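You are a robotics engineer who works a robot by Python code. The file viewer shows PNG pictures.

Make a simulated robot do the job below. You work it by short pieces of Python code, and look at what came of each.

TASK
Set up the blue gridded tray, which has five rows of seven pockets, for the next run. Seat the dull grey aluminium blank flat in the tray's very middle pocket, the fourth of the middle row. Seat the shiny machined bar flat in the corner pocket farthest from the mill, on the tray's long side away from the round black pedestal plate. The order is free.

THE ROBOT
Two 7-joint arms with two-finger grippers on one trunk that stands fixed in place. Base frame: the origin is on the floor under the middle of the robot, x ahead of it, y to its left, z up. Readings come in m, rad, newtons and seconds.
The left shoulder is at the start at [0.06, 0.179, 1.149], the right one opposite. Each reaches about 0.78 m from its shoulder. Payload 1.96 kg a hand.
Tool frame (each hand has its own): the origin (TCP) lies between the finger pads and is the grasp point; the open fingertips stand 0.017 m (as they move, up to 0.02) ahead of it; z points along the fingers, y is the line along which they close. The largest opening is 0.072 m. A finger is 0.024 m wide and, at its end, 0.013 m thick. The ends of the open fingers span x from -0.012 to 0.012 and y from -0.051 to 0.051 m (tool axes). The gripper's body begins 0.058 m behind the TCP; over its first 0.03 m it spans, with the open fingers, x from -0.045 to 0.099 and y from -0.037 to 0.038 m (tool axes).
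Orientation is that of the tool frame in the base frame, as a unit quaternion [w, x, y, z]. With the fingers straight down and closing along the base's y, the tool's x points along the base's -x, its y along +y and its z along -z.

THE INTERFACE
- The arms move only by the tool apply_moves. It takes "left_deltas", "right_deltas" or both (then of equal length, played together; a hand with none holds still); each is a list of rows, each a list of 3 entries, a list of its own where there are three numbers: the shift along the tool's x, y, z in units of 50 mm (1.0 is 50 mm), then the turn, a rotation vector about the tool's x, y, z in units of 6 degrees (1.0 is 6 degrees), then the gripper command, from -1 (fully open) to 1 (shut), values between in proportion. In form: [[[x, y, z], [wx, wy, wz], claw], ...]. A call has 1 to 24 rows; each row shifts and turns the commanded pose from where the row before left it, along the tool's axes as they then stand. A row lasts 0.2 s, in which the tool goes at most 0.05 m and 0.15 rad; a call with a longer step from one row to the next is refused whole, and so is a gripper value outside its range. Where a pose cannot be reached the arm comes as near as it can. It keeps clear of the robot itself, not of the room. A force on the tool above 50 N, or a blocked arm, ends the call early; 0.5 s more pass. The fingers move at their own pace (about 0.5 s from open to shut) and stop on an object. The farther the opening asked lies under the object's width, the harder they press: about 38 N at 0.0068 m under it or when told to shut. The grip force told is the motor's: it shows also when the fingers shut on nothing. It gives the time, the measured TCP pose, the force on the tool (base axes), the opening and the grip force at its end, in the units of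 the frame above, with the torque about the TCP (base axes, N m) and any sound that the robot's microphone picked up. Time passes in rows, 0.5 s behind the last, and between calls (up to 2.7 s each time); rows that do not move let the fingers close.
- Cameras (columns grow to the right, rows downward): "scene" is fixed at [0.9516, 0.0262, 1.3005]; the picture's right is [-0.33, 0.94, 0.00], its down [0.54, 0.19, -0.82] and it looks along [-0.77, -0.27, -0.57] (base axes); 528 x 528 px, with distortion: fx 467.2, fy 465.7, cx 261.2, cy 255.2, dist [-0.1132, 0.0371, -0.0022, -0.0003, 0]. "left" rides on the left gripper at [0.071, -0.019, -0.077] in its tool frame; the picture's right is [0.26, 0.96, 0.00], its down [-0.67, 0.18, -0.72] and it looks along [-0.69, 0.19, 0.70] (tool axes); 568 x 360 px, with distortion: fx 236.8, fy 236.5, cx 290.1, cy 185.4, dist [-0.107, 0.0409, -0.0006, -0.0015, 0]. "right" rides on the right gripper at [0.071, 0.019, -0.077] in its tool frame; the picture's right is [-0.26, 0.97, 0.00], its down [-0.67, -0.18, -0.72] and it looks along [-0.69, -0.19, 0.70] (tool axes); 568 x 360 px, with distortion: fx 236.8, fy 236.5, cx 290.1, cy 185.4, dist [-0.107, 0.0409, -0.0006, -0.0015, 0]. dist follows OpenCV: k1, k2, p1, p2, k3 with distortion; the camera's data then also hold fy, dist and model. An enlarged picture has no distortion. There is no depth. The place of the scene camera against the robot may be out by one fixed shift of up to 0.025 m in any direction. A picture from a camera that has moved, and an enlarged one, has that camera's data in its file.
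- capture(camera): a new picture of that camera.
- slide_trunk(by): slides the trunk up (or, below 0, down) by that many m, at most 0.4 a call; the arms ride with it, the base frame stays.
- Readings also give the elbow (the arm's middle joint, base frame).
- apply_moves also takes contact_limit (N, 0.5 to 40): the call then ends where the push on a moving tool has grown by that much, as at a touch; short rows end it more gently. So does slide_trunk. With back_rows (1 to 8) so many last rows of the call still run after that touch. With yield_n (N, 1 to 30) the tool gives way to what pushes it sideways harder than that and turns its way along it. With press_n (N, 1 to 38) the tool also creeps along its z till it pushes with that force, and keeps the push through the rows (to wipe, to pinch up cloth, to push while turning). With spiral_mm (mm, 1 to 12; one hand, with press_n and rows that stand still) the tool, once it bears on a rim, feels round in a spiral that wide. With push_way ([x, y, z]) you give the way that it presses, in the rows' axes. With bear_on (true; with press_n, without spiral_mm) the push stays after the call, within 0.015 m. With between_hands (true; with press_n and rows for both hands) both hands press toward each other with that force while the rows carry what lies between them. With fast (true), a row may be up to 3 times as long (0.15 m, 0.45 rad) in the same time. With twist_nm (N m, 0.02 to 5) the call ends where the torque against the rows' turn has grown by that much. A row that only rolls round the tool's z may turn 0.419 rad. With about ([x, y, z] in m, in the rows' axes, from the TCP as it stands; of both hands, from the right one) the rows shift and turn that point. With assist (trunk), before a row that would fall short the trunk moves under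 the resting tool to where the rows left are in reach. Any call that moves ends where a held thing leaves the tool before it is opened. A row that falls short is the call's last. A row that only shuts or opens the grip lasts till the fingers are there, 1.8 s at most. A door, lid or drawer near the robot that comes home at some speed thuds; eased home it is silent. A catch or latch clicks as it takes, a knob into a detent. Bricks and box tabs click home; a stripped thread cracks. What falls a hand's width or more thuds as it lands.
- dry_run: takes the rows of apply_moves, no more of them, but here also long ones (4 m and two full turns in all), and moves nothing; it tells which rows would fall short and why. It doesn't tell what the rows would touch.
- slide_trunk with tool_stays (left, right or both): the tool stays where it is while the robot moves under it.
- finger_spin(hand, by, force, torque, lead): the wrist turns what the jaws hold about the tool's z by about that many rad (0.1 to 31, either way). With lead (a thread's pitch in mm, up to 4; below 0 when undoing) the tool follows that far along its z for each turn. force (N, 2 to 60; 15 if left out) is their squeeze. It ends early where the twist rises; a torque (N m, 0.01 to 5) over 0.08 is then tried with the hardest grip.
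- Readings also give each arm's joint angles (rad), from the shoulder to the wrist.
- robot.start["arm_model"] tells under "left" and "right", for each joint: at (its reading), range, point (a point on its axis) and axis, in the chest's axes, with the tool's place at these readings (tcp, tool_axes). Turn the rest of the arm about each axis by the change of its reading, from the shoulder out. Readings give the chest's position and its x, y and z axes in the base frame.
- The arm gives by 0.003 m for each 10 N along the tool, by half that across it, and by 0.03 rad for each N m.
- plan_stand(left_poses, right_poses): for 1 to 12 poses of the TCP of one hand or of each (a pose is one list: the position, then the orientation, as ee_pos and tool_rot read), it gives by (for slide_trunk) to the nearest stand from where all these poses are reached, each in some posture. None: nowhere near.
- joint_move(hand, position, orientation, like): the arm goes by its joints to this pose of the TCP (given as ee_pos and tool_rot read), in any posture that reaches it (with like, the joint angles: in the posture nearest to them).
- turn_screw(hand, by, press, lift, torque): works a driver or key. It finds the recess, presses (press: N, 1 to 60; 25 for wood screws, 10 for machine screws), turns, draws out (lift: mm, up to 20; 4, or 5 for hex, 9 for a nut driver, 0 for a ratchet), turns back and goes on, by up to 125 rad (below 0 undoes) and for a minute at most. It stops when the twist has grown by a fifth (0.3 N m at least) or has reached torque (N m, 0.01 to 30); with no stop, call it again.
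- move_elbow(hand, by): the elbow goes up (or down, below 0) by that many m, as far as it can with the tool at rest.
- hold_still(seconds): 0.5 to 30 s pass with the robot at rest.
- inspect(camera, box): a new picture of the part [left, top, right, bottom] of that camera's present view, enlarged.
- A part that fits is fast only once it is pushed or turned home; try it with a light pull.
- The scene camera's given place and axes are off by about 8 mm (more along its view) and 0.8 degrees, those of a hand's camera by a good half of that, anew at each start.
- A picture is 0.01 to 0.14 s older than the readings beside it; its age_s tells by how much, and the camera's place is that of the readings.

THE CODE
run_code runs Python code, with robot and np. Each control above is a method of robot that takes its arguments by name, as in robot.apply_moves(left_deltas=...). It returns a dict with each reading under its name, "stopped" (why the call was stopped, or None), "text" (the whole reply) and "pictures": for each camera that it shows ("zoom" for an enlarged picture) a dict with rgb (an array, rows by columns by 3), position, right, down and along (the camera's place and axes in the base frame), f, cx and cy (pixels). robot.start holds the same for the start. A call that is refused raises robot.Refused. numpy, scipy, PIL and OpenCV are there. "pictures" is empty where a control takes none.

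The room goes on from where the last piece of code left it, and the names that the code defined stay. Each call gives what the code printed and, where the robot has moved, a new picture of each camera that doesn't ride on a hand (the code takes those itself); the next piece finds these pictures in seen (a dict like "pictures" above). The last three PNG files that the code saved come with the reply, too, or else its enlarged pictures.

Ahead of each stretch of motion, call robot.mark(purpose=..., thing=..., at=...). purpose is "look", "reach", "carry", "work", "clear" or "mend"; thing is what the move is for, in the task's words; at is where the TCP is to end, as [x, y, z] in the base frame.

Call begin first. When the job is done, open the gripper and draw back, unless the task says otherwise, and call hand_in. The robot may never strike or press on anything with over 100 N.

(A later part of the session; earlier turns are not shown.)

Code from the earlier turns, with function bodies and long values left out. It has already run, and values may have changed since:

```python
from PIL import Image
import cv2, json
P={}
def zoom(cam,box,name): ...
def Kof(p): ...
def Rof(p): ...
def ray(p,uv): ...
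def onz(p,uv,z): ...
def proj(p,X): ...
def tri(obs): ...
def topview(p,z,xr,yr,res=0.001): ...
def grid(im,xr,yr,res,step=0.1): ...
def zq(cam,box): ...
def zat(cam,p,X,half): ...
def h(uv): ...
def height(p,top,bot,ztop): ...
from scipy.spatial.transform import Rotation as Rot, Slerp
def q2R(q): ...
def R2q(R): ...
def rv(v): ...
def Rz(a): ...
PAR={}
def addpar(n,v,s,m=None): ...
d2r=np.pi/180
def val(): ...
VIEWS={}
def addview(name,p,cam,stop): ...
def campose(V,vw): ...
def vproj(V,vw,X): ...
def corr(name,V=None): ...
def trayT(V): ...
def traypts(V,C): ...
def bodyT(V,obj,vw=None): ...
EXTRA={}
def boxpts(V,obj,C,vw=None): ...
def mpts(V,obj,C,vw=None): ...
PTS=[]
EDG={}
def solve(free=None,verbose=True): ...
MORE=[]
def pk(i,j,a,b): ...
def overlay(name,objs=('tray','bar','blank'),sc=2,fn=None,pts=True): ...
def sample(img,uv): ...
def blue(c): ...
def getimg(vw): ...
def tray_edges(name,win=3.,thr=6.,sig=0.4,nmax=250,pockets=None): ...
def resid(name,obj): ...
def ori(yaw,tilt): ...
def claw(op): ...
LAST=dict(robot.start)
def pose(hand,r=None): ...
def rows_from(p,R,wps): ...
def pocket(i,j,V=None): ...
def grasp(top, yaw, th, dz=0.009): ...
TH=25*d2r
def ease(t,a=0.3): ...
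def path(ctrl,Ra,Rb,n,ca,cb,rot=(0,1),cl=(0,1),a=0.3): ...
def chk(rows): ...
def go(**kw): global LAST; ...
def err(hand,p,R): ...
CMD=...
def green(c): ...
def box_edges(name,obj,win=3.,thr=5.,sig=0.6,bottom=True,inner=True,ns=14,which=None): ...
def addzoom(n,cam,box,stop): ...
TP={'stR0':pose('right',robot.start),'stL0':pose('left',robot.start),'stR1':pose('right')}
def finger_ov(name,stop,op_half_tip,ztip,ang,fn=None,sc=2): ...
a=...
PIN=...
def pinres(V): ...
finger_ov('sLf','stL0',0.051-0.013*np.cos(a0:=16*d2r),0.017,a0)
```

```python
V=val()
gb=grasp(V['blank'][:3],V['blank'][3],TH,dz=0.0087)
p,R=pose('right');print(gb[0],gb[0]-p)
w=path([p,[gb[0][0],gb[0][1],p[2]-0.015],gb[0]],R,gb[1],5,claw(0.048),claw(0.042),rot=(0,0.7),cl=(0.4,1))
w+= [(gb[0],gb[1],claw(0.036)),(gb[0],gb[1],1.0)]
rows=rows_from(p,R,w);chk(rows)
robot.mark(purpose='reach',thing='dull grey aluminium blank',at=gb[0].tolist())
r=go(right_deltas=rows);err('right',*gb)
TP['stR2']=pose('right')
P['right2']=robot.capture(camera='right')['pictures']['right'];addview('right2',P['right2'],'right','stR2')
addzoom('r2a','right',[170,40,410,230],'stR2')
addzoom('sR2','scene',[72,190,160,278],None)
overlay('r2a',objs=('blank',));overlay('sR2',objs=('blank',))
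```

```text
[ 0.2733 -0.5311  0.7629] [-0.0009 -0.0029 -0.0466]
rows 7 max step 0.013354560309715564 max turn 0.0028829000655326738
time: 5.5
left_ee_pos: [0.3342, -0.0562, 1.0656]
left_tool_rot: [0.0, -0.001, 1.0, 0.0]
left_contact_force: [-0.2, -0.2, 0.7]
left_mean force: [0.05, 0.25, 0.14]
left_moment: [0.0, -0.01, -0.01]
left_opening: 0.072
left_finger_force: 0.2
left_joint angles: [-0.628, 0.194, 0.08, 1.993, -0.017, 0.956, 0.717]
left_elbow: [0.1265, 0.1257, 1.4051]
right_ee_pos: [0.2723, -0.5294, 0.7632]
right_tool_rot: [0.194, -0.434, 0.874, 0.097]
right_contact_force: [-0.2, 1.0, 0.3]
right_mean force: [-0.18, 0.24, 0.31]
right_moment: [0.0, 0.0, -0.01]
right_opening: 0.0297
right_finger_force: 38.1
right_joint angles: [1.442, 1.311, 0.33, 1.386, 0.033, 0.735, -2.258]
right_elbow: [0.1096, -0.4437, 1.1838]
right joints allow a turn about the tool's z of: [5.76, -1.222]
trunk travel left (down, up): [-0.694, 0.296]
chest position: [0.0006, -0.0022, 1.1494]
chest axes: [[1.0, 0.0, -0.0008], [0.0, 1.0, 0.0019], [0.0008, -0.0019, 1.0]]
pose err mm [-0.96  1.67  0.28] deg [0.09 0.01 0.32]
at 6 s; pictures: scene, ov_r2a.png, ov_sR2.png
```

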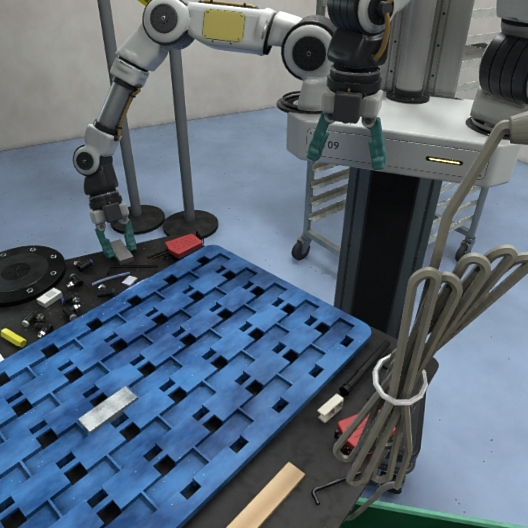

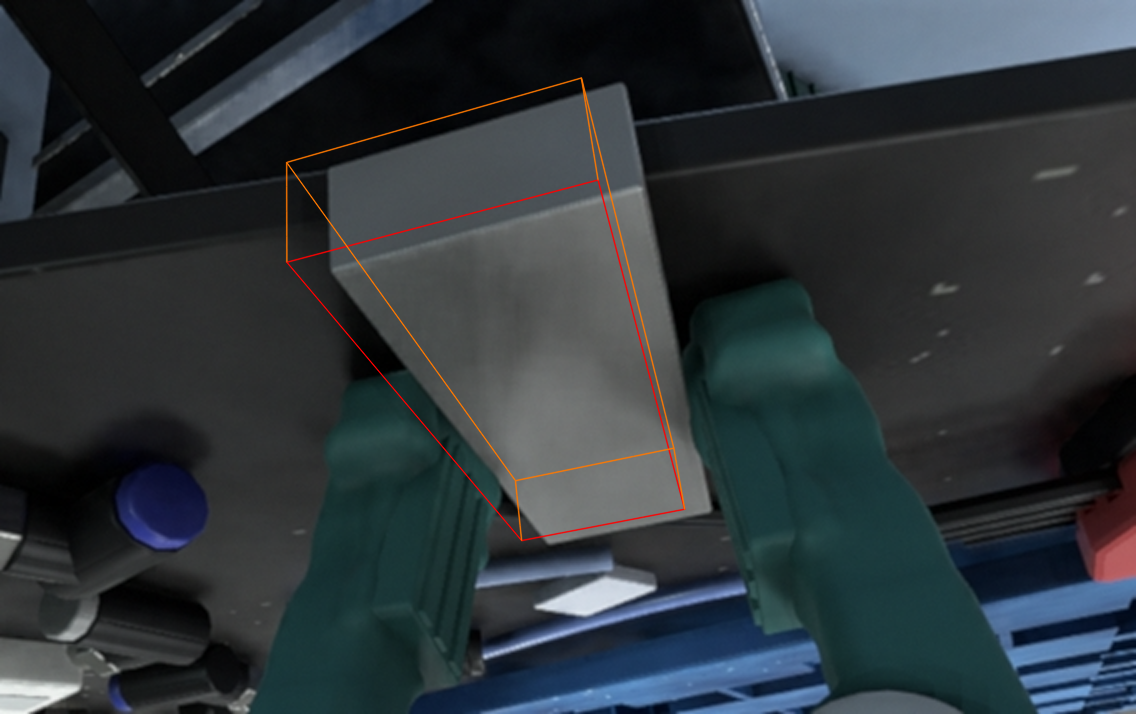

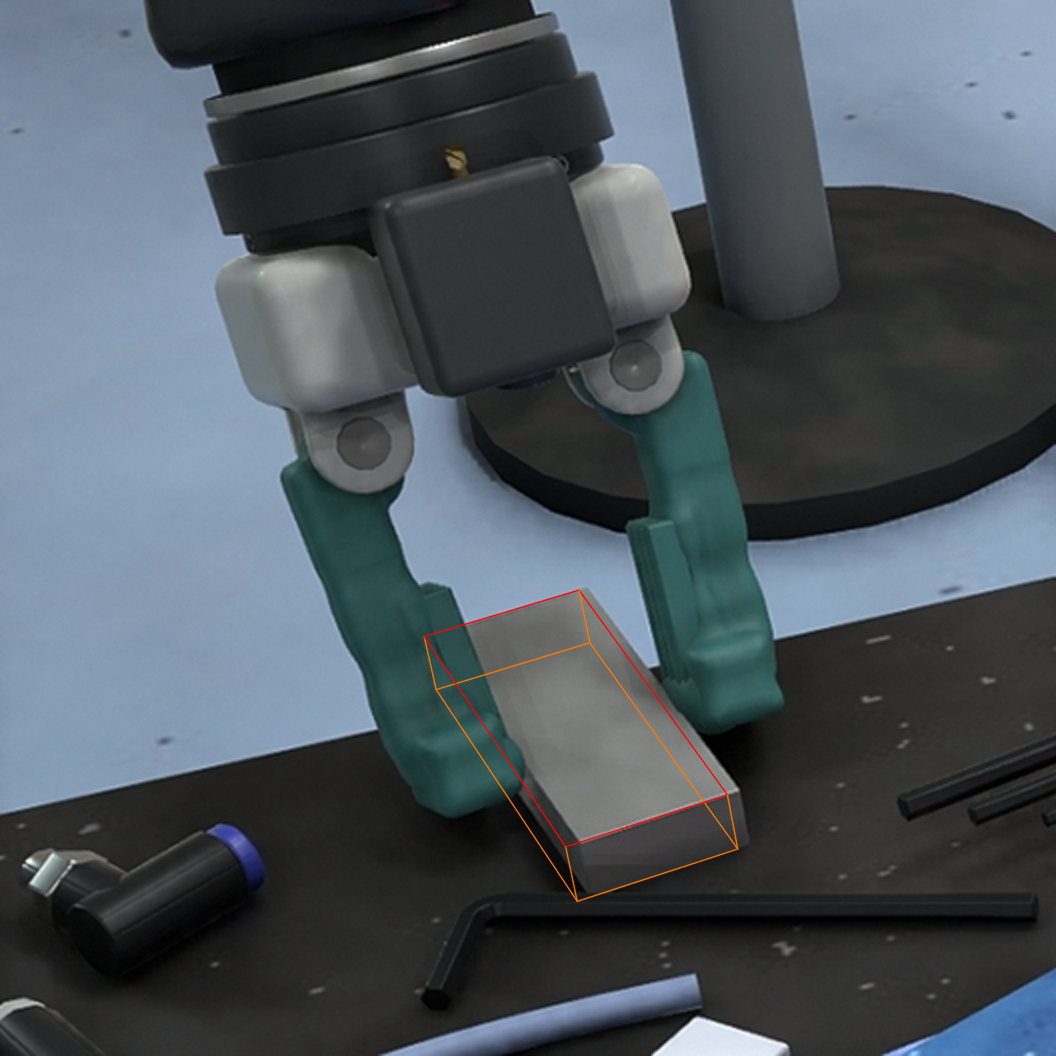

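```python
def toolT(V,st):
    p,R=TP[st];c=V[st];return p+R@c[:3],R@rv(c[3:])
def campose(V,vw):
    p=vw['p'];R=vw.setdefault('R0',Rof(p));c=V[vw['cam']]
    t=np.array(p['position'])+R@c[:3];R=R@rv(c[3:])
    if vw['cam']!='scene':
        p0,Q0=TP[vw['stop']];p1,Q1=toolT(V,vw['stop']);D=Q1@Q0.T
        t=p1+D@(t-p0);R=D@R
    return t,R
SS=np.array([.0007]*3+[.2*d2r]*3)
for k in PAR:
    if k.startswith('st'): PAR[k][0]=np.zeros(6);PAR[k][2]=SS.copy()
def pinres(V):
    out=[]
    for vn,st,sx,sy,uv,sg in PIN:
        p,R=toolT(V,st);out.append((vproj(V,VIEWS[vn],p+R@(V['pin']*[sx,sy,1]))[0]-h(uv))/sg)
    return np.array(out)
PIN+=[('sR2','stR2',-1,-1,(363,443),1),('sR2','stR2',-1,1,(634,364),1)]
PIN[:]=[(a,b,c,d,e,(0.6 if a.startswith('s') else 1.5)) for a,b,c,d,e,f in PIN]
MORE[:]=[pinres]
# held part: pose in the tool frame
def held(parname,dim):
    def f(V,vw):
        p,R=toolT(V,vw['hstop']);c=V[parname];return p+R@c[:3],R@rv(c[3:])@ori(0,TH).T,V[dim]
    return f
V=val();p,R=TP['stR2']
c=R.T@(V['blank'][:3]-p);c[1]=0
addpar('h1',np.r_[c,0,0,0],np.array([.003,.001,.003,.03,.03,.03]));EXTRA['h1']=held('h1','blankdim')
for n in ['r2a','sR2','right2']: VIEWS[n]['hstop']='stR2'
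addzoom('r2b','right',[380,150,540,250],'stR2')
PTS[:]=[('r2a','h1',[[-1,-1,0],[-1,1,0],[1,1,0],[1,-1,0],[-1,-1,1],[-1,1,1]],h([(331,270),(643,187),(711,512),(549,545),(327,170),(626,82)]),1.5),
        ('sR2','h1',[[1,-1,0],[1,1,0],[-1,1,0],[1,1,1]],h([(578,842),(740,790),(588,587),(750,843)]),1.)]
solve(verbose=False);PTS[:]=[]
for win in (5,2.5):
    tray_edges('r2b',win=win,thr=4)
    for n in ['r2a','sR2']: box_edges(n,'h1',win=win)
    solve(verbose=win<3)
def stops(): 
    for k,v in PAR.items():
        if k.startswith('st'): print(k,np.round(v[0][:3]*1000,2),np.round(v[0][3:]/d2r,2))
stops();print(np.round(pinres(val()),1).tolist())
print(resid('r2a','h1'),resid('sR2','h1'),resid('r2b','tray'))
t,Rb,_=bodyT(val(),'h1',VIEWS['r2a']);print(t,Rot.from_matrix(Rb).as_euler('ZYX',degrees=True))
overlay('r2a',objs=('h1',));overlay('sR2',objs=('h1',));overlay('r2b',objs=('tray',))
```

```text
scene [ 0.0089 -0.009  -0.0101  0.0035 -0.0016 -0.0055] +- [0.0014 0.0012 0.0017 0.0001 0.0014 0.0009]
left [ 0.0001 -0.0042 -0.0034 -0.005  -0.0096  0.0013] +- [0.0003 0.001  0.001  0.0029 0.0027 0.0027]
right [-0.0031  0.0009 -0.0011 -0.0002  0.0068 -0.0007] +- [0.0002 0.001  0.001  0.0019 0.0022 0.0019]
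tray [ 0.5595 -0.2732  0.7567 -0.3854] +- [0.0006 0.0007 0.0013 0.0017]
dims [0.0829 0.0319 0.0861 0.075  0.0239 0.0334 0.0077] +- [0.0001 0.0001 0.0001 0.0001 0.0001 0.0001 0.0017]
bar [0.0863 0.0003 0.0014] +- [0.0001 0.0001 0.0019]
bardim [0.0808 0.0299 0.0121] +- [0.0001 0.0001 0.0017]
blank [ 0.2737 -0.5303  0.7491  0.915 ] +- [0.0005 0.0005 0.0013 0.0022]
blankdim [0.0811 0.0301 0.0121] +- [0.0002 0.0001 0.0001]
pin [ 0.0086  0.0252 -0.0469] +- [0.0002 0.0001 0.0014]
h1 [ 0.0042  0.0014  0.0123  0.0081 -0.0006  0.0045] +- [0.0003 0.0001 0.0013 0.0054 0.0025 0.0037]
stL0 [-0.4  -0.73 -0.64] [ 0.13 -0.02 -0.09]
stR0 [ 0.51  0.56 -0.39] [-0.11 -0.01 -0.09]
stR1 [0.86 0.84 0.82] [-0.29  0.07 -0.03]
stL1 [-0. -0.  0.] [ 0.  0. -0.]
stR2 [-0.56 -0.85  0.22] [ 0.32 -0.14 -0.15]
[[1.6, -0.2], [1.3, 0.3], [4.9, -0.4], [-0.1, -0.4], [1.0, 0.1], [1.8, 0.3], [-0.5, -0.8], [-3.0, -0.8], [-1.1, -2.4], [-3.2, 0.5], [-0.7, 2.2]]
(70, 0.02, 0.52) (64, -0.26, 0.64) (75, -0.04, 0.49)
[ 0.2731 -0.5274  0.7503] [52.4036 -0.2438 -0.592 ]
at 6 s; pictures: ov_r2a.png, ov_sR2.png, ov_r2b.png
```

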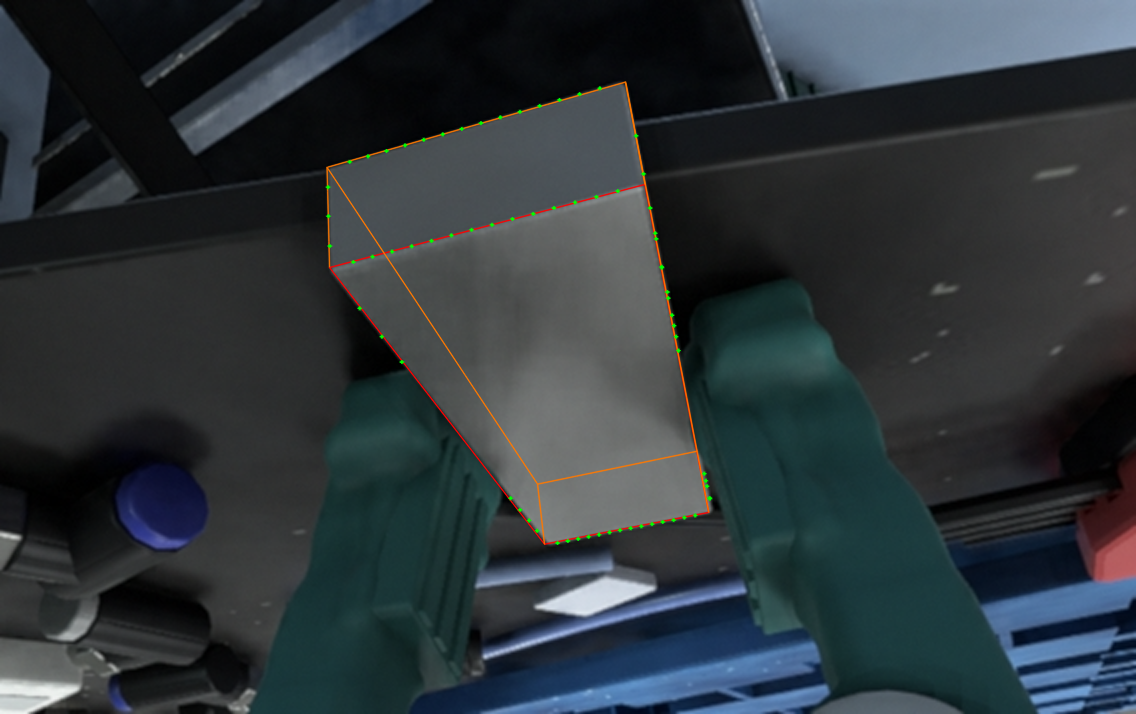

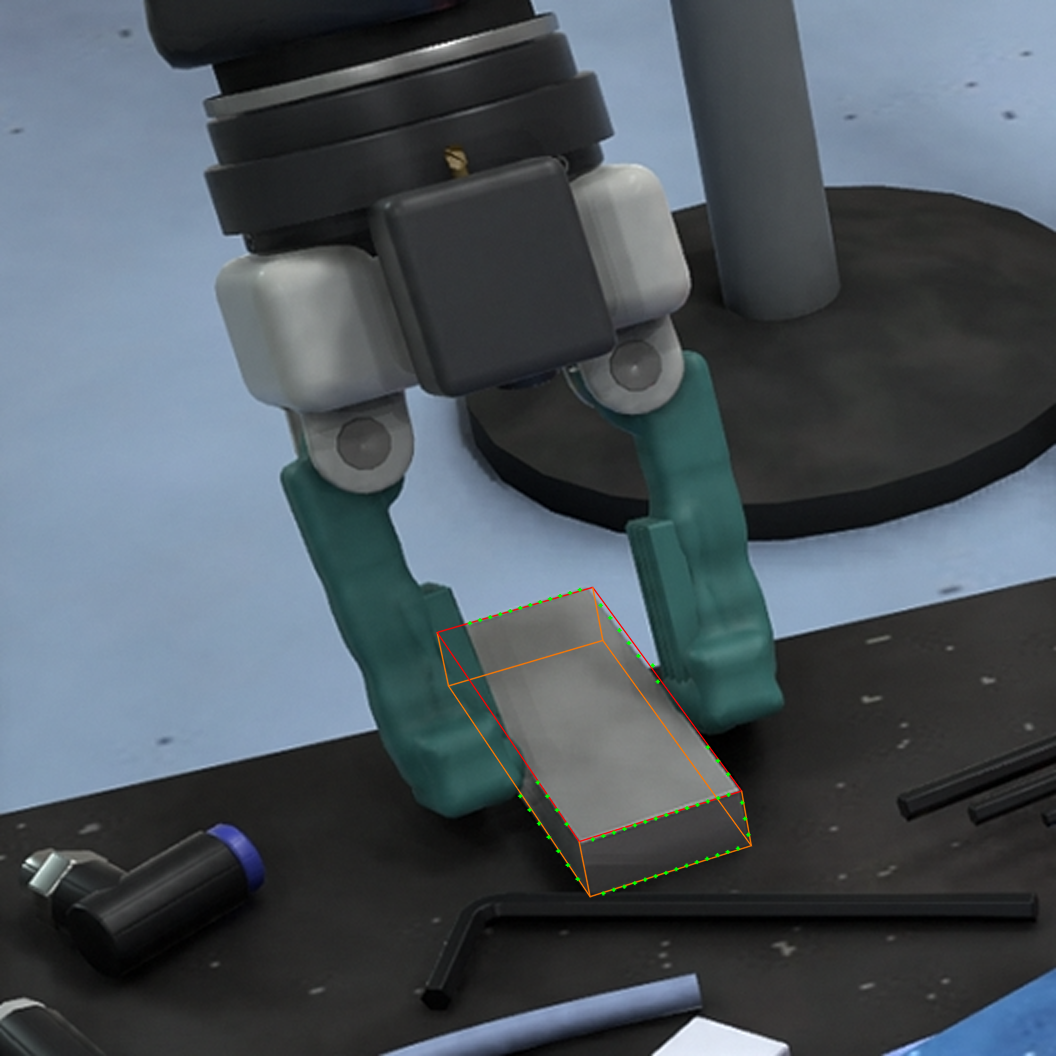

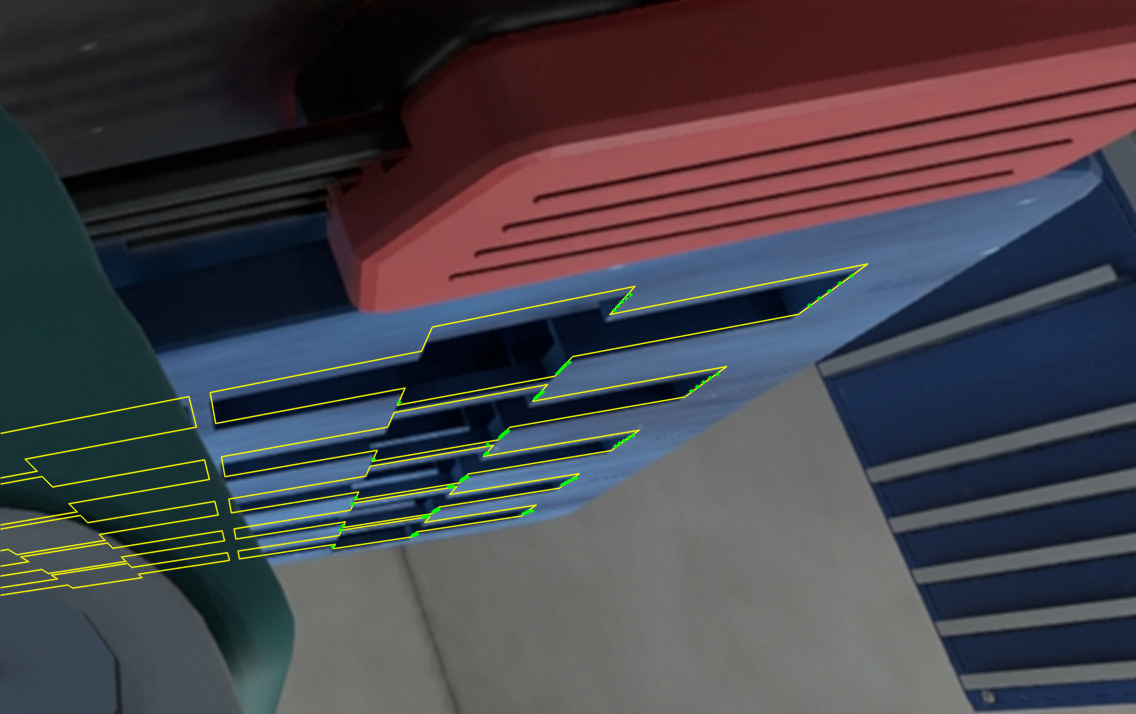

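```python
PINall=list(PIN)
PIN[:]=[q for q in PINall if q[0].startswith('s')]
for win in (5,2.5):
    tray_edges('r2b',win=win,thr=4)
    for n in ['r2a','sR2']: box_edges(n,'h1',win=win)
    r=solve(verbose=win<3)
stops();print(np.round(pinres(val()),1).tolist(),r.cost)
print(resid('r2a','h1'),resid('sR2','h1'),resid('r2b','tray'))
t,Rb,_=bodyT(val(),'h1',VIEWS['r2a']);print(t,Rot.from_matrix(Rb).as_euler('ZYX',degrees=True))
V=val()
for vn,st,sx,sy,uv,sg in PINall[:4]:
    q=corr(vn);p,R=toolT(V,st);o=R.T@(q['position']-p);d=R.T@ray(q,h(uv))[0]
    print(vn,sy,'cam',o,[np.round(1000*(o+d*(x-o[0])/d[0]),1).tolist() for x in (0.008,0.010,0.012)])
for n,st in [('right0','stR0'),('right1','stR1'),('right2','stR2')]:
    p,R=TP[st];print(n,R.T@(P[n]['position']-p),Rot.from_matrix(R.T@Rof(P[n])).as_rotvec())
```

```text
scene [ 0.0077 -0.0083 -0.012   0.0036 -0.0004 -0.004 ] +- [0.0022 0.0013 0.0024 0.0001 0.0024 0.0016]
left [-0.0009 -0.0024 -0.0036 -0.0035 -0.0079  0.0006] +- [0.0004 0.0016 0.0012 0.003  0.0029 0.0033]
right [-0.0037  0.0001 -0.0017 -0.0002  0.0062 -0.0002] +- [0.0004 0.0013 0.0012 0.0019 0.0028 0.0023]
tray [ 0.5604 -0.274   0.756  -0.3875] +- [0.0011 0.0009 0.0015 0.0029]
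dims [0.0831 0.0319 0.0863 0.0752 0.024  0.0335 0.0077] +- [0.0002 0.0001 0.0002 0.0002 0.0001 0.0001 0.0017]
bar [0.0865 0.0003 0.0015] +- [0.0002 0.0001 0.0019]
bardim [0.0809 0.03   0.0121] +- [0.0002 0.0001 0.0017]
blank [ 0.2734 -0.5311  0.7484  0.9131] +- [0.0008 0.0007 0.0015 0.0032]
blankdim [0.0813 0.0301 0.0121] +- [0.0002 0.0001 0.0001]
pin [ 0.0075  0.0251 -0.0467] +- [0.001  0.0001 0.0014]
h1 [ 0.0052  0.0011  0.0127  0.006  -0.0008  0.0021] +- [0.001  0.0002 0.0014 0.0052 0.0025 0.0041]
stL0 [ 0.12 -0.36  0.03] [ 0.09 -0.1   0.13]
stR0 [-0.08  0.32 -0.68] [-0.13 -0.   -0.03]
stR1 [0.82 0.92 0.59] [-0.25  0.07  0.03]
stL1 [-0.  0.  0.] [-0. -0. -0.]
stR2 [-0.54 -0.95  0.05] [ 0.3  -0.1  -0.11]
[[2.7, -0.2], [2.5, 0.1], [0.1, -0.2], [-0.0, 0.2], [-0.8, -2.5], [-2.6, 0.4], [-1.0, 2.0]] 122.52039438626183
(70, 0.01, 0.42) (64, -0.19, 0.47) (72, -0.01, 0.4)
[ 0.273  -0.5283  0.7497] [52.553  -0.2139 -0.5156]
rpin 1 cam [ 0.0731  0.0152 -0.0789] [[8.0, 24.7, -45.9], [10.0, 24.5, -46.9], [12.0, 24.2, -47.9]]
rpin -1 cam [ 0.0731  0.0152 -0.0789] [[8.0, -27.0, -45.7], [10.0, -25.7, -46.8], [12.0, -24.4, -47.8]]
lpin -1 cam [ 0.0743 -0.0233 -0.0792] [[8.0, -26.5, -48.8], [10.0, -26.4, -49.7], [12.0, -26.3, -50.6]]
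lpin 1 cam [ 0.0743 -0.0233 -0.0792] [[8.0, 24.2, -48.7], [10.0, 22.8, -49.6], [12.0, 21.4, -50.5]]
right0 [ 0.0711  0.0202 -0.0769] [-0.5542 -0.7268  1.7257]
right1 [ 0.071   0.0184 -0.0777] [-0.5568 -0.7258  1.7246]
right2 [ 0.0711  0.0207 -0.0779] [-0.5546 -0.7255  1.7253]
at 6 s; pictures: none, as the robot has not moved
```

```python
r=robot.capture(camera='right');print(r.keys());print(r['text']);print(r['pictures']['right']['position'],P['right2']['position'],P['r2a']['position'],P['r2b']['position'])
print(P['right1']['position'],P['r1a']['position'],P['rpin']['position'])
print(P['right0']['position'],P['zrblank']['position'],P['r10']['position'],P['rf']['position'])
print(P['left0']['position'],P['lpin']['position'])
for n,st in [('left0','stL0'),('lpin','stL1')]:
    p,R=TP[st];print(n,R.T@(P[n]['position']-p),Rot.from_matrix(R.T@Rof(P[n])).as_rotvec())
print(LAST['right_tool_rot'],LAST['right_ee_pos'],LAST['right_joint angles'])
```

```text
dict_keys(['stopped', 'text', 'taken', 'pictures'])
taken
[ 0.197  -0.5946  0.8037] [ 0.197  -0.5946  0.8037] [ 0.197  -0.5946  0.8037] [ 0.197  -0.5946  0.8037]
[ 0.1999 -0.5935  0.8499] [ 0.1999 -0.5935  0.8499] [ 0.1999 -0.5935  0.8499]
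[ 0.0994 -0.4901  1.0772] [ 0.0994 -0.4901  1.0772] [ 0.0994 -0.4901  1.0772] [ 0.0994 -0.4901  1.0772]
[ 0.2646 -0.0757  1.1428] [ 0.2638 -0.0778  1.144 ]
left0 [ 0.0691 -0.0195 -0.0775] [-0.6775 -0.5175  1.2349]
lpin [ 0.0704 -0.0214 -0.0784] [-0.6765 -0.5168  1.2345]
[0.194, -0.434, 0.874, 0.097] [0.2723, -0.5294, 0.7632] [1.442, 1.311, 0.33, 1.386, 0.033, 0.735, -2.258]
at 6 s; pictures: none, as the robot has not moved
```

```python
HE={'right':(np.array([0.071,0.019,-0.077]),rv([-0.5552,-0.7260,1.7252])),'left':(np.array([0.071,-0.019,-0.077]),rv([-0.677,-0.5172,1.2347]))}
def campose(V,vw):
    c=V[vw['cam']]
    if vw['cam']=='scene':
        p=vw['p'];R=vw.setdefault('R0',Rof(p));t=np.array(p['position'])
    else:
        p1,Q1=toolT(V,vw['stop']);a,B=HE[vw['cam']];t=p1+Q1@a;R=Q1@B
    return t+R@c[:3],R@rv(c[3:])
SS=np.array([.0004]*3+[.12*d2r]*3)
for k in PAR:
    if k.startswith('st'): PAR[k][0]=np.zeros(6);PAR[k][2]=SS.copy()
PIN[:]=PINall
solve(verbose=False)
for win in (5,2.5):
    tray_edges('r2b',win=win,thr=4)
    for n in ['r2a','sR2']: box_edges(n,'h1',win=win)
    r=solve(verbose=win<3)
stops();print(np.round(pinres(val()),1).tolist(),r.cost)
print(resid('r2a','h1'),resid('sR2','h1'),resid('r2b','tray'))
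t,Rb,_=bodyT(val(),'h1',VIEWS['r2a']);print(t,Rot.from_matrix(Rb).as_euler('ZYX',degrees=True))
```

```text
scene [ 0.0108 -0.0107 -0.0094  0.0036 -0.0043 -0.0066] +- [0.001  0.0009 0.0012 0.0001 0.001  0.0006]
left [-0.002  -0.002  -0.0042 -0.005  -0.0071 -0.0019] +- [0.0002 0.0008 0.0008 0.002  0.002  0.0019]
right [-0.0036  0.0025 -0.0024  0.0018  0.0113 -0.001 ] +- [0.0002 0.0008 0.0008 0.0012 0.0015 0.0013]
tray [ 0.5588 -0.273   0.7584 -0.3828] +- [0.0004 0.0004 0.001  0.0011]
dims [0.0828 0.0318 0.086  0.075  0.0239 0.0334 0.0077] +- [0.0001 0.0001 0.0001 0.0001 0.     0.     0.0017]
bar [0.0862 0.0003 0.0015] +- [0.0001 0.0001 0.0019]
bardim [0.0807 0.0299 0.0121] +- [0.0001 0.0001 0.0017]
blank [ 0.2739 -0.5307  0.7508  0.918 ] +- [0.0003 0.0003 0.001  0.0018]
blankdim [0.081  0.0299 0.0121] +- [0.0001 0.0001 0.0001]
pin [ 0.0092  0.025  -0.0484] +- [0.0002 0.0001 0.001 ]
h1 [ 0.0042  0.0001  0.011   0.0024 -0.0008 -0.0066] +- [0.0003 0.0001 0.001  0.0046 0.0019 0.0028]
stL0 [-0.02 -0.54 -0.66] [ 0.04 -0.03  0.01]
stR0 [ 0.16  0.72 -0.09] [ 0.11 -0.02 -0.01]
stR1 [0.07 0.01 0.56] [-0.2  -0.07 -0.01]
stL1 [-0. -0.  0.] [ 0.  0. -0.]
stR2 [ 0.31 -0.24  0.11] [-0.04  0.02 -0.04]
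[[-0.5, 0.4], [-0.8, 1.1], [0.9, -0.7], [-0.7, 0.1], [0.0, -0.9], [-0.1, 0.1], [0.6, -0.2], [-0.4, 0.1], [-0.1, 0.5], [0.2, -0.1], [0.8, 0.9]] 91.70540764041917
(70, -0.02, 0.19) (64, 0.01, 0.14) (80, 0.07, 0.2)
[ 0.2728 -0.5289  0.7512] [53.1663 -0.0832 -0.1968]
at 6 s; pictures: none, as the robot has not moved
```

```python
def tool_for(hp,top,yaw,V=None):
    V=V or val();c=V[hp];Rin=rv(c[3:])@ori(0,TH).T
    R=Rz(yaw)@Rin.T;return np.array(top)-R@c[:3],R
def integrate(pR,rows):
    p,R=pR;p=p.copy()
    for d,w,c in rows: p=p+R@(np.array(d)*0.05);R=R@rv(np.array(w)*6*d2r)
    return p,R
CMD=integrate(CMD,rows);print('against summed commands:');err('right',*CMD)
V=val();ty=V['tray'][3]
tp,tR=tool_for('h1',pocket(0,0)+[0,0,0.012+0.010],ty)
p,R=pose('right');print(tp)
w=path([p,p+[0,0,0.13],tp+[-0.03,-0.02,0.11],tp],R,tR,17,1,1,rot=(0.1,0.92),a=0.3)
print(np.array([x[0] for x in w]))
rows=rows_from(p,R,w);chk(rows)
d=robot.dry_run(right_deltas=rows);print(d['text'])
if 'short' not in d['text']:
    robot.mark(purpose='carry',thing='dull grey aluminium blank',at=(tp-[0,0,0.018]).tolist())
    r=go(right_deltas=rows);err('right',tp,tR);CMD=integrate(CMD,rows);err('right',*CMD)
    TP['stR3']=pose('right')
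    P['right3']=robot.capture(camera='right')['pictures']['right'];addview('right3',P['right3'],'right','stR3')
    addzoom('r3a','right',[170,10,410,210],'stR3')
    P['sR3']=zat('scene',corr('scene0'),pocket(0,0)+[0,0,0.025],50);addview('sR3',P['sR3'],'scene',None)
    for n in ['right3','r3a','sR3']: VIEWS[n]['hstop']='stR3';overlay(n,objs=('tray','h1'))
```

```text
against summed commands:
pose err mm [-1.52  2.08  1.93] deg [ 0.01 -0.1  -0.06]
[ 0.5579 -0.2728  0.7922]
[[ 0.2724 -0.5293  0.767 ]
 [ 0.2735 -0.5283  0.7782]
 [ 0.2783 -0.5238  0.7958]
 [ 0.2901 -0.5129  0.8165]
 [ 0.3103 -0.4943  0.8363]
 [ 0.3363 -0.4705  0.8514]
 [ 0.3637 -0.4453  0.8611]
 [ 0.3918 -0.4196  0.8665]
 [ 0.4201 -0.3938  0.8682]
 [ 0.4486 -0.368   0.8664]
 [ 0.4768 -0.3426  0.8608]
 [ 0.5045 -0.3179  0.8505]
 [ 0.5276 -0.2977  0.8363]
 [ 0.5436 -0.2841  0.8204]
 [ 0.5528 -0.2766  0.8058]
 [ 0.5568 -0.2736  0.7957]
 [ 0.5579 -0.2728  0.7922]]
rows 17 max step 0.038437456597486444 max turn 0.12528691173067874
every row is in reach
time: 9.5
left_ee_pos: [0.3359, -0.0557, 1.0674]
left_tool_rot: [0.0, -0.001, 1.0, 0.0]
left_contact_force: [0.1, 0.2, -0.5]
left_moment: [0.0, 0.01, 0.01]
left_opening: 0.072
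left_finger_force: 0.1
left_joint angles: [-0.632, 0.192, 0.082, 1.993, -0.019, 0.956, 0.724]
left_elbow: [0.1277, 0.1262, 1.4082]
right_ee_pos: [0.5603, -0.2723, 0.7901]
right_tool_rot: [0.211, 0.188, 0.958, -0.039]
right_contact_force: [-0.5, -0.1, -0.6]
right_moment: [0.02, 0.0, 0.03]
right_opening: 0.0297
right_finger_force: 37.3
right_joint angles: [-0.042, 1.169, -0.234, 1.538, 1.073, 0.07, -0.679]
right_elbow: [0.3217, -0.1748, 1.2241]
right joints allow a turn about the tool's z of: [0.698, -4.538]
trunk travel left (down, up): [-0.694, 0.296]
chest position: [0.0019, 0.0001, 1.1484]
chest axes: [[1.0, 0.0001, -0.002], [-0.0001, 1.0, 0.0008], [0.002, -0.0008, 1.0]]
pose err mm [ 2.42  0.54 -2.06] deg [0.04 0.16 0.07]
pose err mm [1.11 2.33 0.39] deg [0.05 0.06 0.02]
at 9 s; pictures: scene, ov_right3.png, ov_r3a.png, ov_sR3.png
```

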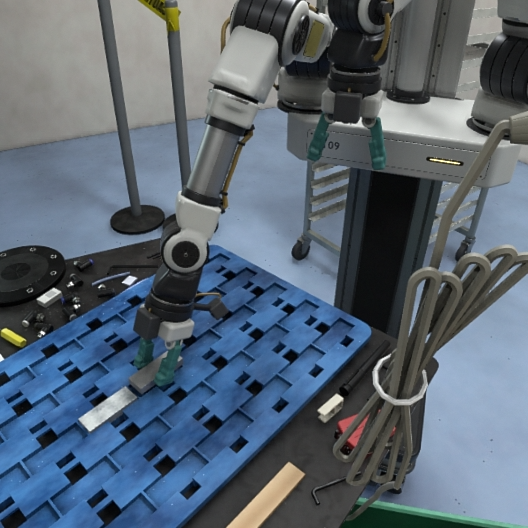

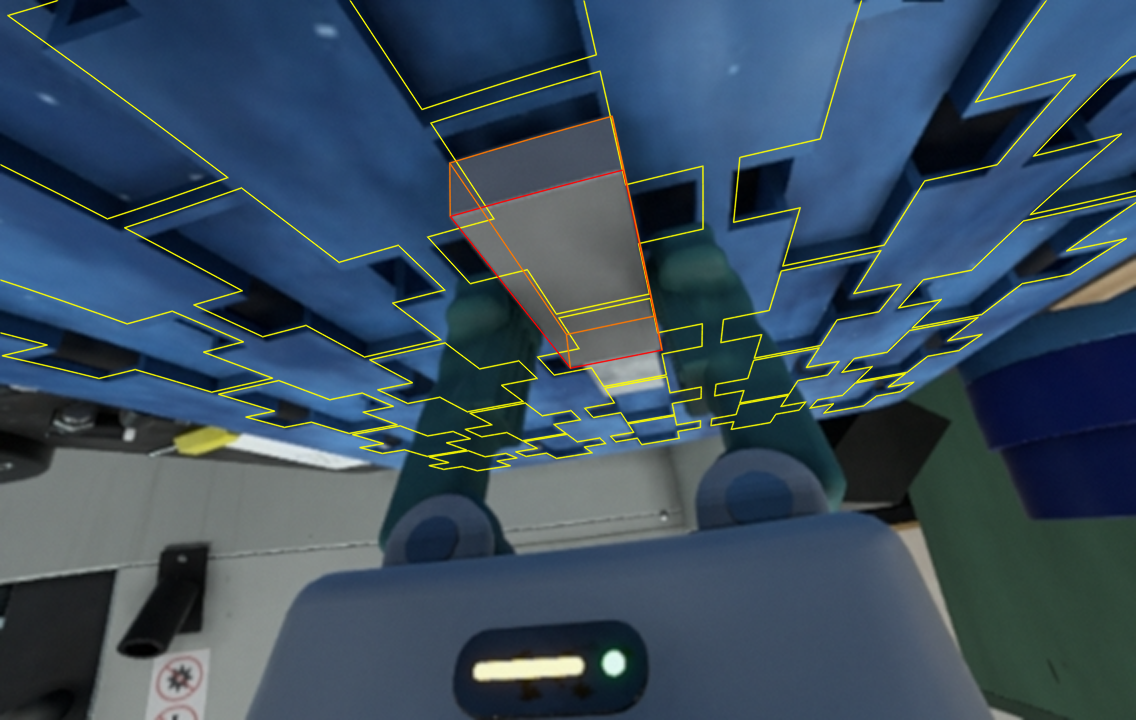

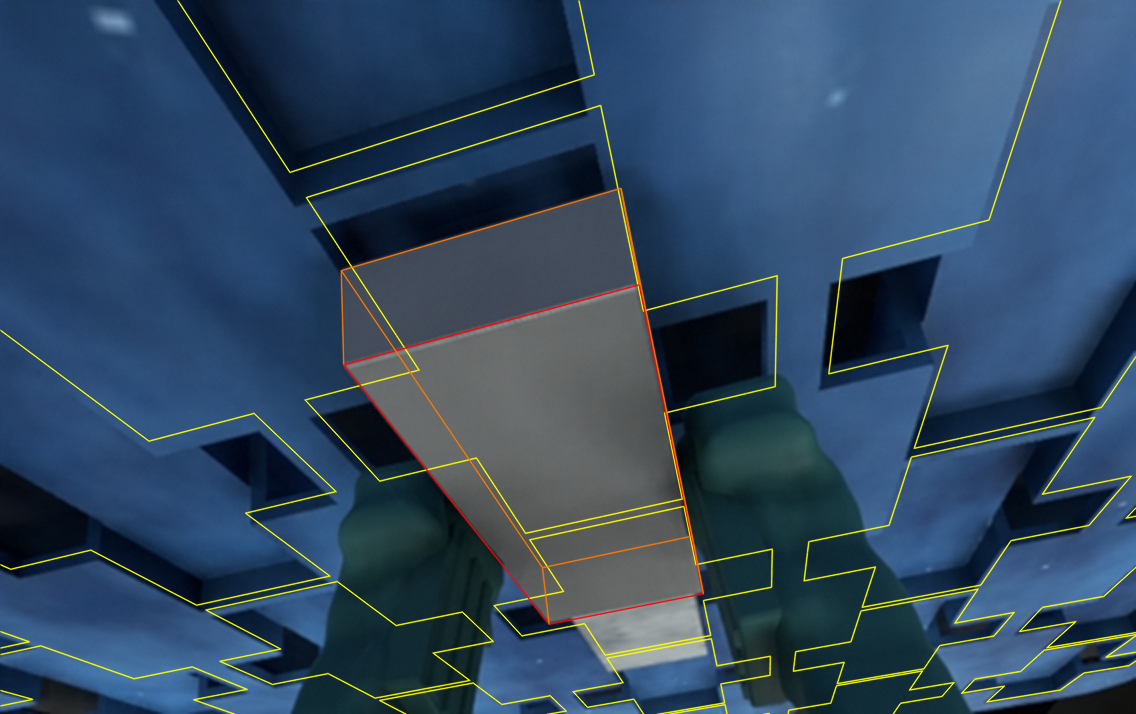

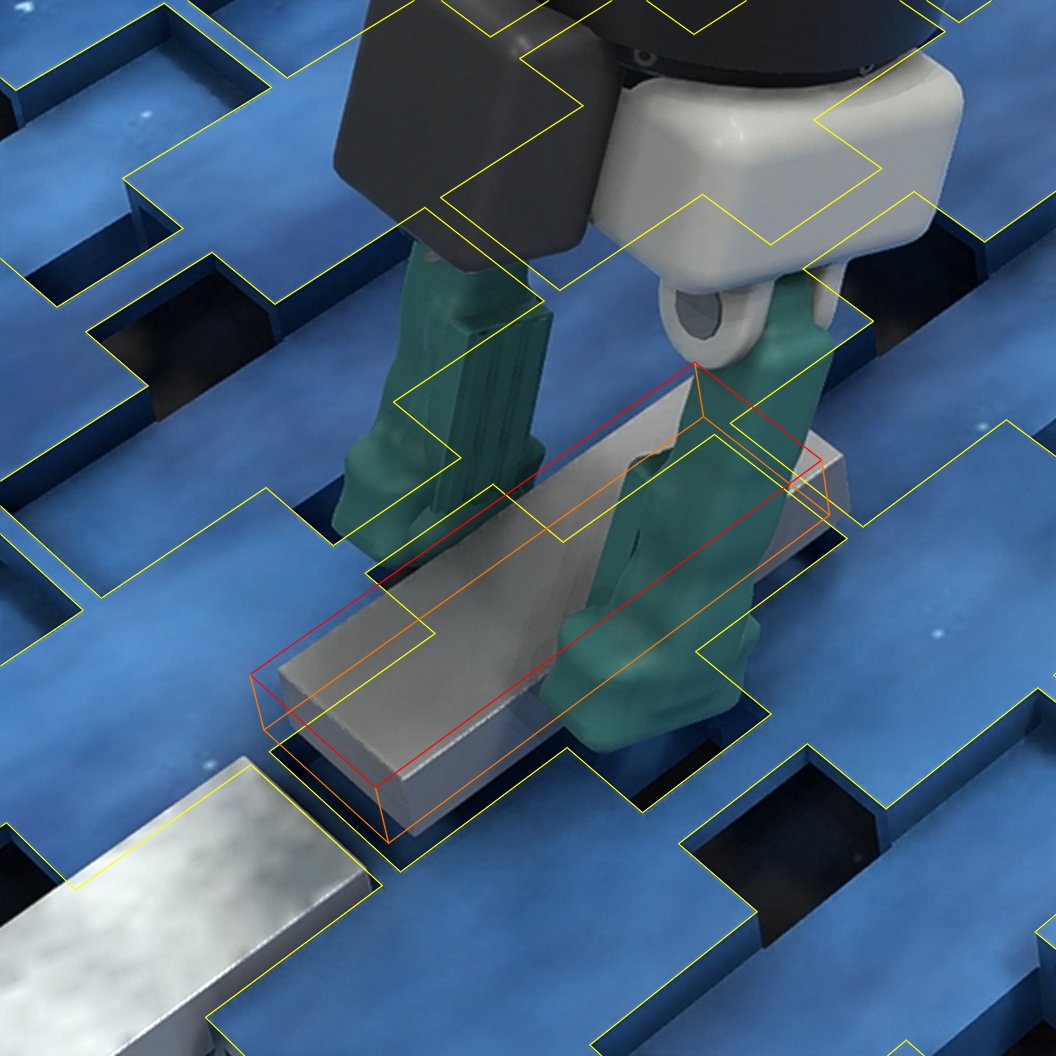

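```python
p,R=TP['stR3'];print(R.T@(P['right3']['position']-p),Rot.from_matrix(R.T@Rof(P['right3'])).as_rotvec(),P['right3']['age_s'])
PAR['stR3'][2]=np.array([.004]*3+[.4*d2r]*3)
addzoom('r3b','right',[380,10,560,150],'stR3');addzoom('r3c','right',[20,40,220,190],'stR3')
PTS[:]=[('sR3','h1',[[1,-1,0],[1,1,0],[-1,1,0],[1,1,1]],h([(277,668),(402,781),(843,454),(415,836)]),1.),
        ('r3a','tray',[pk(0,0,-1,-1),pk(0,0,-1,1),[0,0,0,0,-1,1,0],[0,1,0,0,-1,-1,0],[0,1,0,0,1,-1,0]],h([(310,229),(595,143),(767,299),(829,283),(820,389)]),1.5)]
solve(free=['stR3'],verbose=False);PTS[:]=[]
def report(hp,st,view,ij):
    V=val();t,Rb,dm=bodyT(V,hp,dict(hstop=st));tt,Rt=trayT(V)
    d=Rt.T@(t-pocket(*ij));print('part vs pocket: du,dv mm',np.round(d[:2]*1000,2),'bottom over tray top',round((d[2]-dm[2])*1000,2),'yaw,pitch,roll',np.round(Rot.from_matrix(Rt.T@Rb).as_euler('ZYX',degrees=True),2))
for win in (5,2.5):
    for n in ['r3a','r3b','r3c']: tray_edges(n,win=win,thr=3)
    for n in ['r3a','sR3']: box_edges(n,'h1',win=win)
    r=solve(verbose=win<3)
stops();print(r.cost)
print([resid(*k) for k in EDG if '3' in k[0]])
report('h1','stR3','r3a',(0,0))
overlay('r3a',objs=('tray','h1'));overlay('sR3',objs=('h1','bar'));overlay('r3b',objs=('tray',))
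```

```text
[ 0.0729  0.0189 -0.0779] [-0.5524 -0.7296  1.7254] 0.049
scene [ 0.0107 -0.0109 -0.0096  0.0035 -0.0042 -0.0066] +- [0.0009 0.0009 0.0012 0.0001 0.001  0.0006]
left [-0.002  -0.0019 -0.0044 -0.005  -0.0072 -0.0019] +- [0.0002 0.0008 0.0008 0.002  0.002  0.0019]
right [-0.0036  0.0026 -0.0026  0.0015  0.0111 -0.001 ] +- [0.0002 0.0008 0.0008 0.0012 0.0014 0.0013]
tray [ 0.5588 -0.2731  0.7586 -0.3829] +- [0.0004 0.0004 0.001  0.0011]
dims [0.0828 0.0318 0.086  0.075  0.0239 0.0334 0.0077] +- [0.0001 0.     0.0001 0.0001 0.     0.     0.0017]
bar [0.0862 0.0003 0.0015] +- [0.0001 0.0001 0.0019]
bardim [0.0807 0.0299 0.0121] +- [0.0001 0.0001 0.0017]
blank [ 0.2738 -0.5307  0.751   0.9179] +- [0.0003 0.0003 0.001  0.0018]
blankdim [0.0809 0.0299 0.0121] +- [0.0001 0.0001 0.0001]
pin [ 0.0092  0.025  -0.0487] +- [0.0002 0.0001 0.001 ]
h1 [ 0.0042  0.0001  0.0109  0.0033 -0.0001 -0.008 ] +- [0.0003 0.0001 0.001  0.0036 0.0017 0.0023]
stL0 [-0.04 -0.55 -0.67] [ 0.04 -0.03  0.01]
stR0 [ 0.16  0.7  -0.09] [ 0.1  -0.01 -0.01]
stR1 [-0.02 -0.    0.6 ] [-0.21 -0.06 -0.02]
stL1 [-0.  0.  0.] [-0.  0.  0.]
stR2 [ 0.39 -0.22  0.07] [-0.03  0.02 -0.03]
stR3 [ 3.13  1.37 -0.83] [ 0.09 -0.19  0.03]
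109.40381270385768
[(150, -0.0, 0.04), (147, 0.17, 0.26), (79, 0.01, 0.08), (70, 0.02, 0.12), (76, 0.14, 0.46), (60, 0.05, 0.39)]
part vs pocket: du,dv mm [-1.31  2.82] bottom over tray top 7.15 yaw,pitch,roll [ 0.06  0.02 -0.17]
at 9 s; pictures: ov_r3a.png, ov_sR3.png, ov_r3b.png
```

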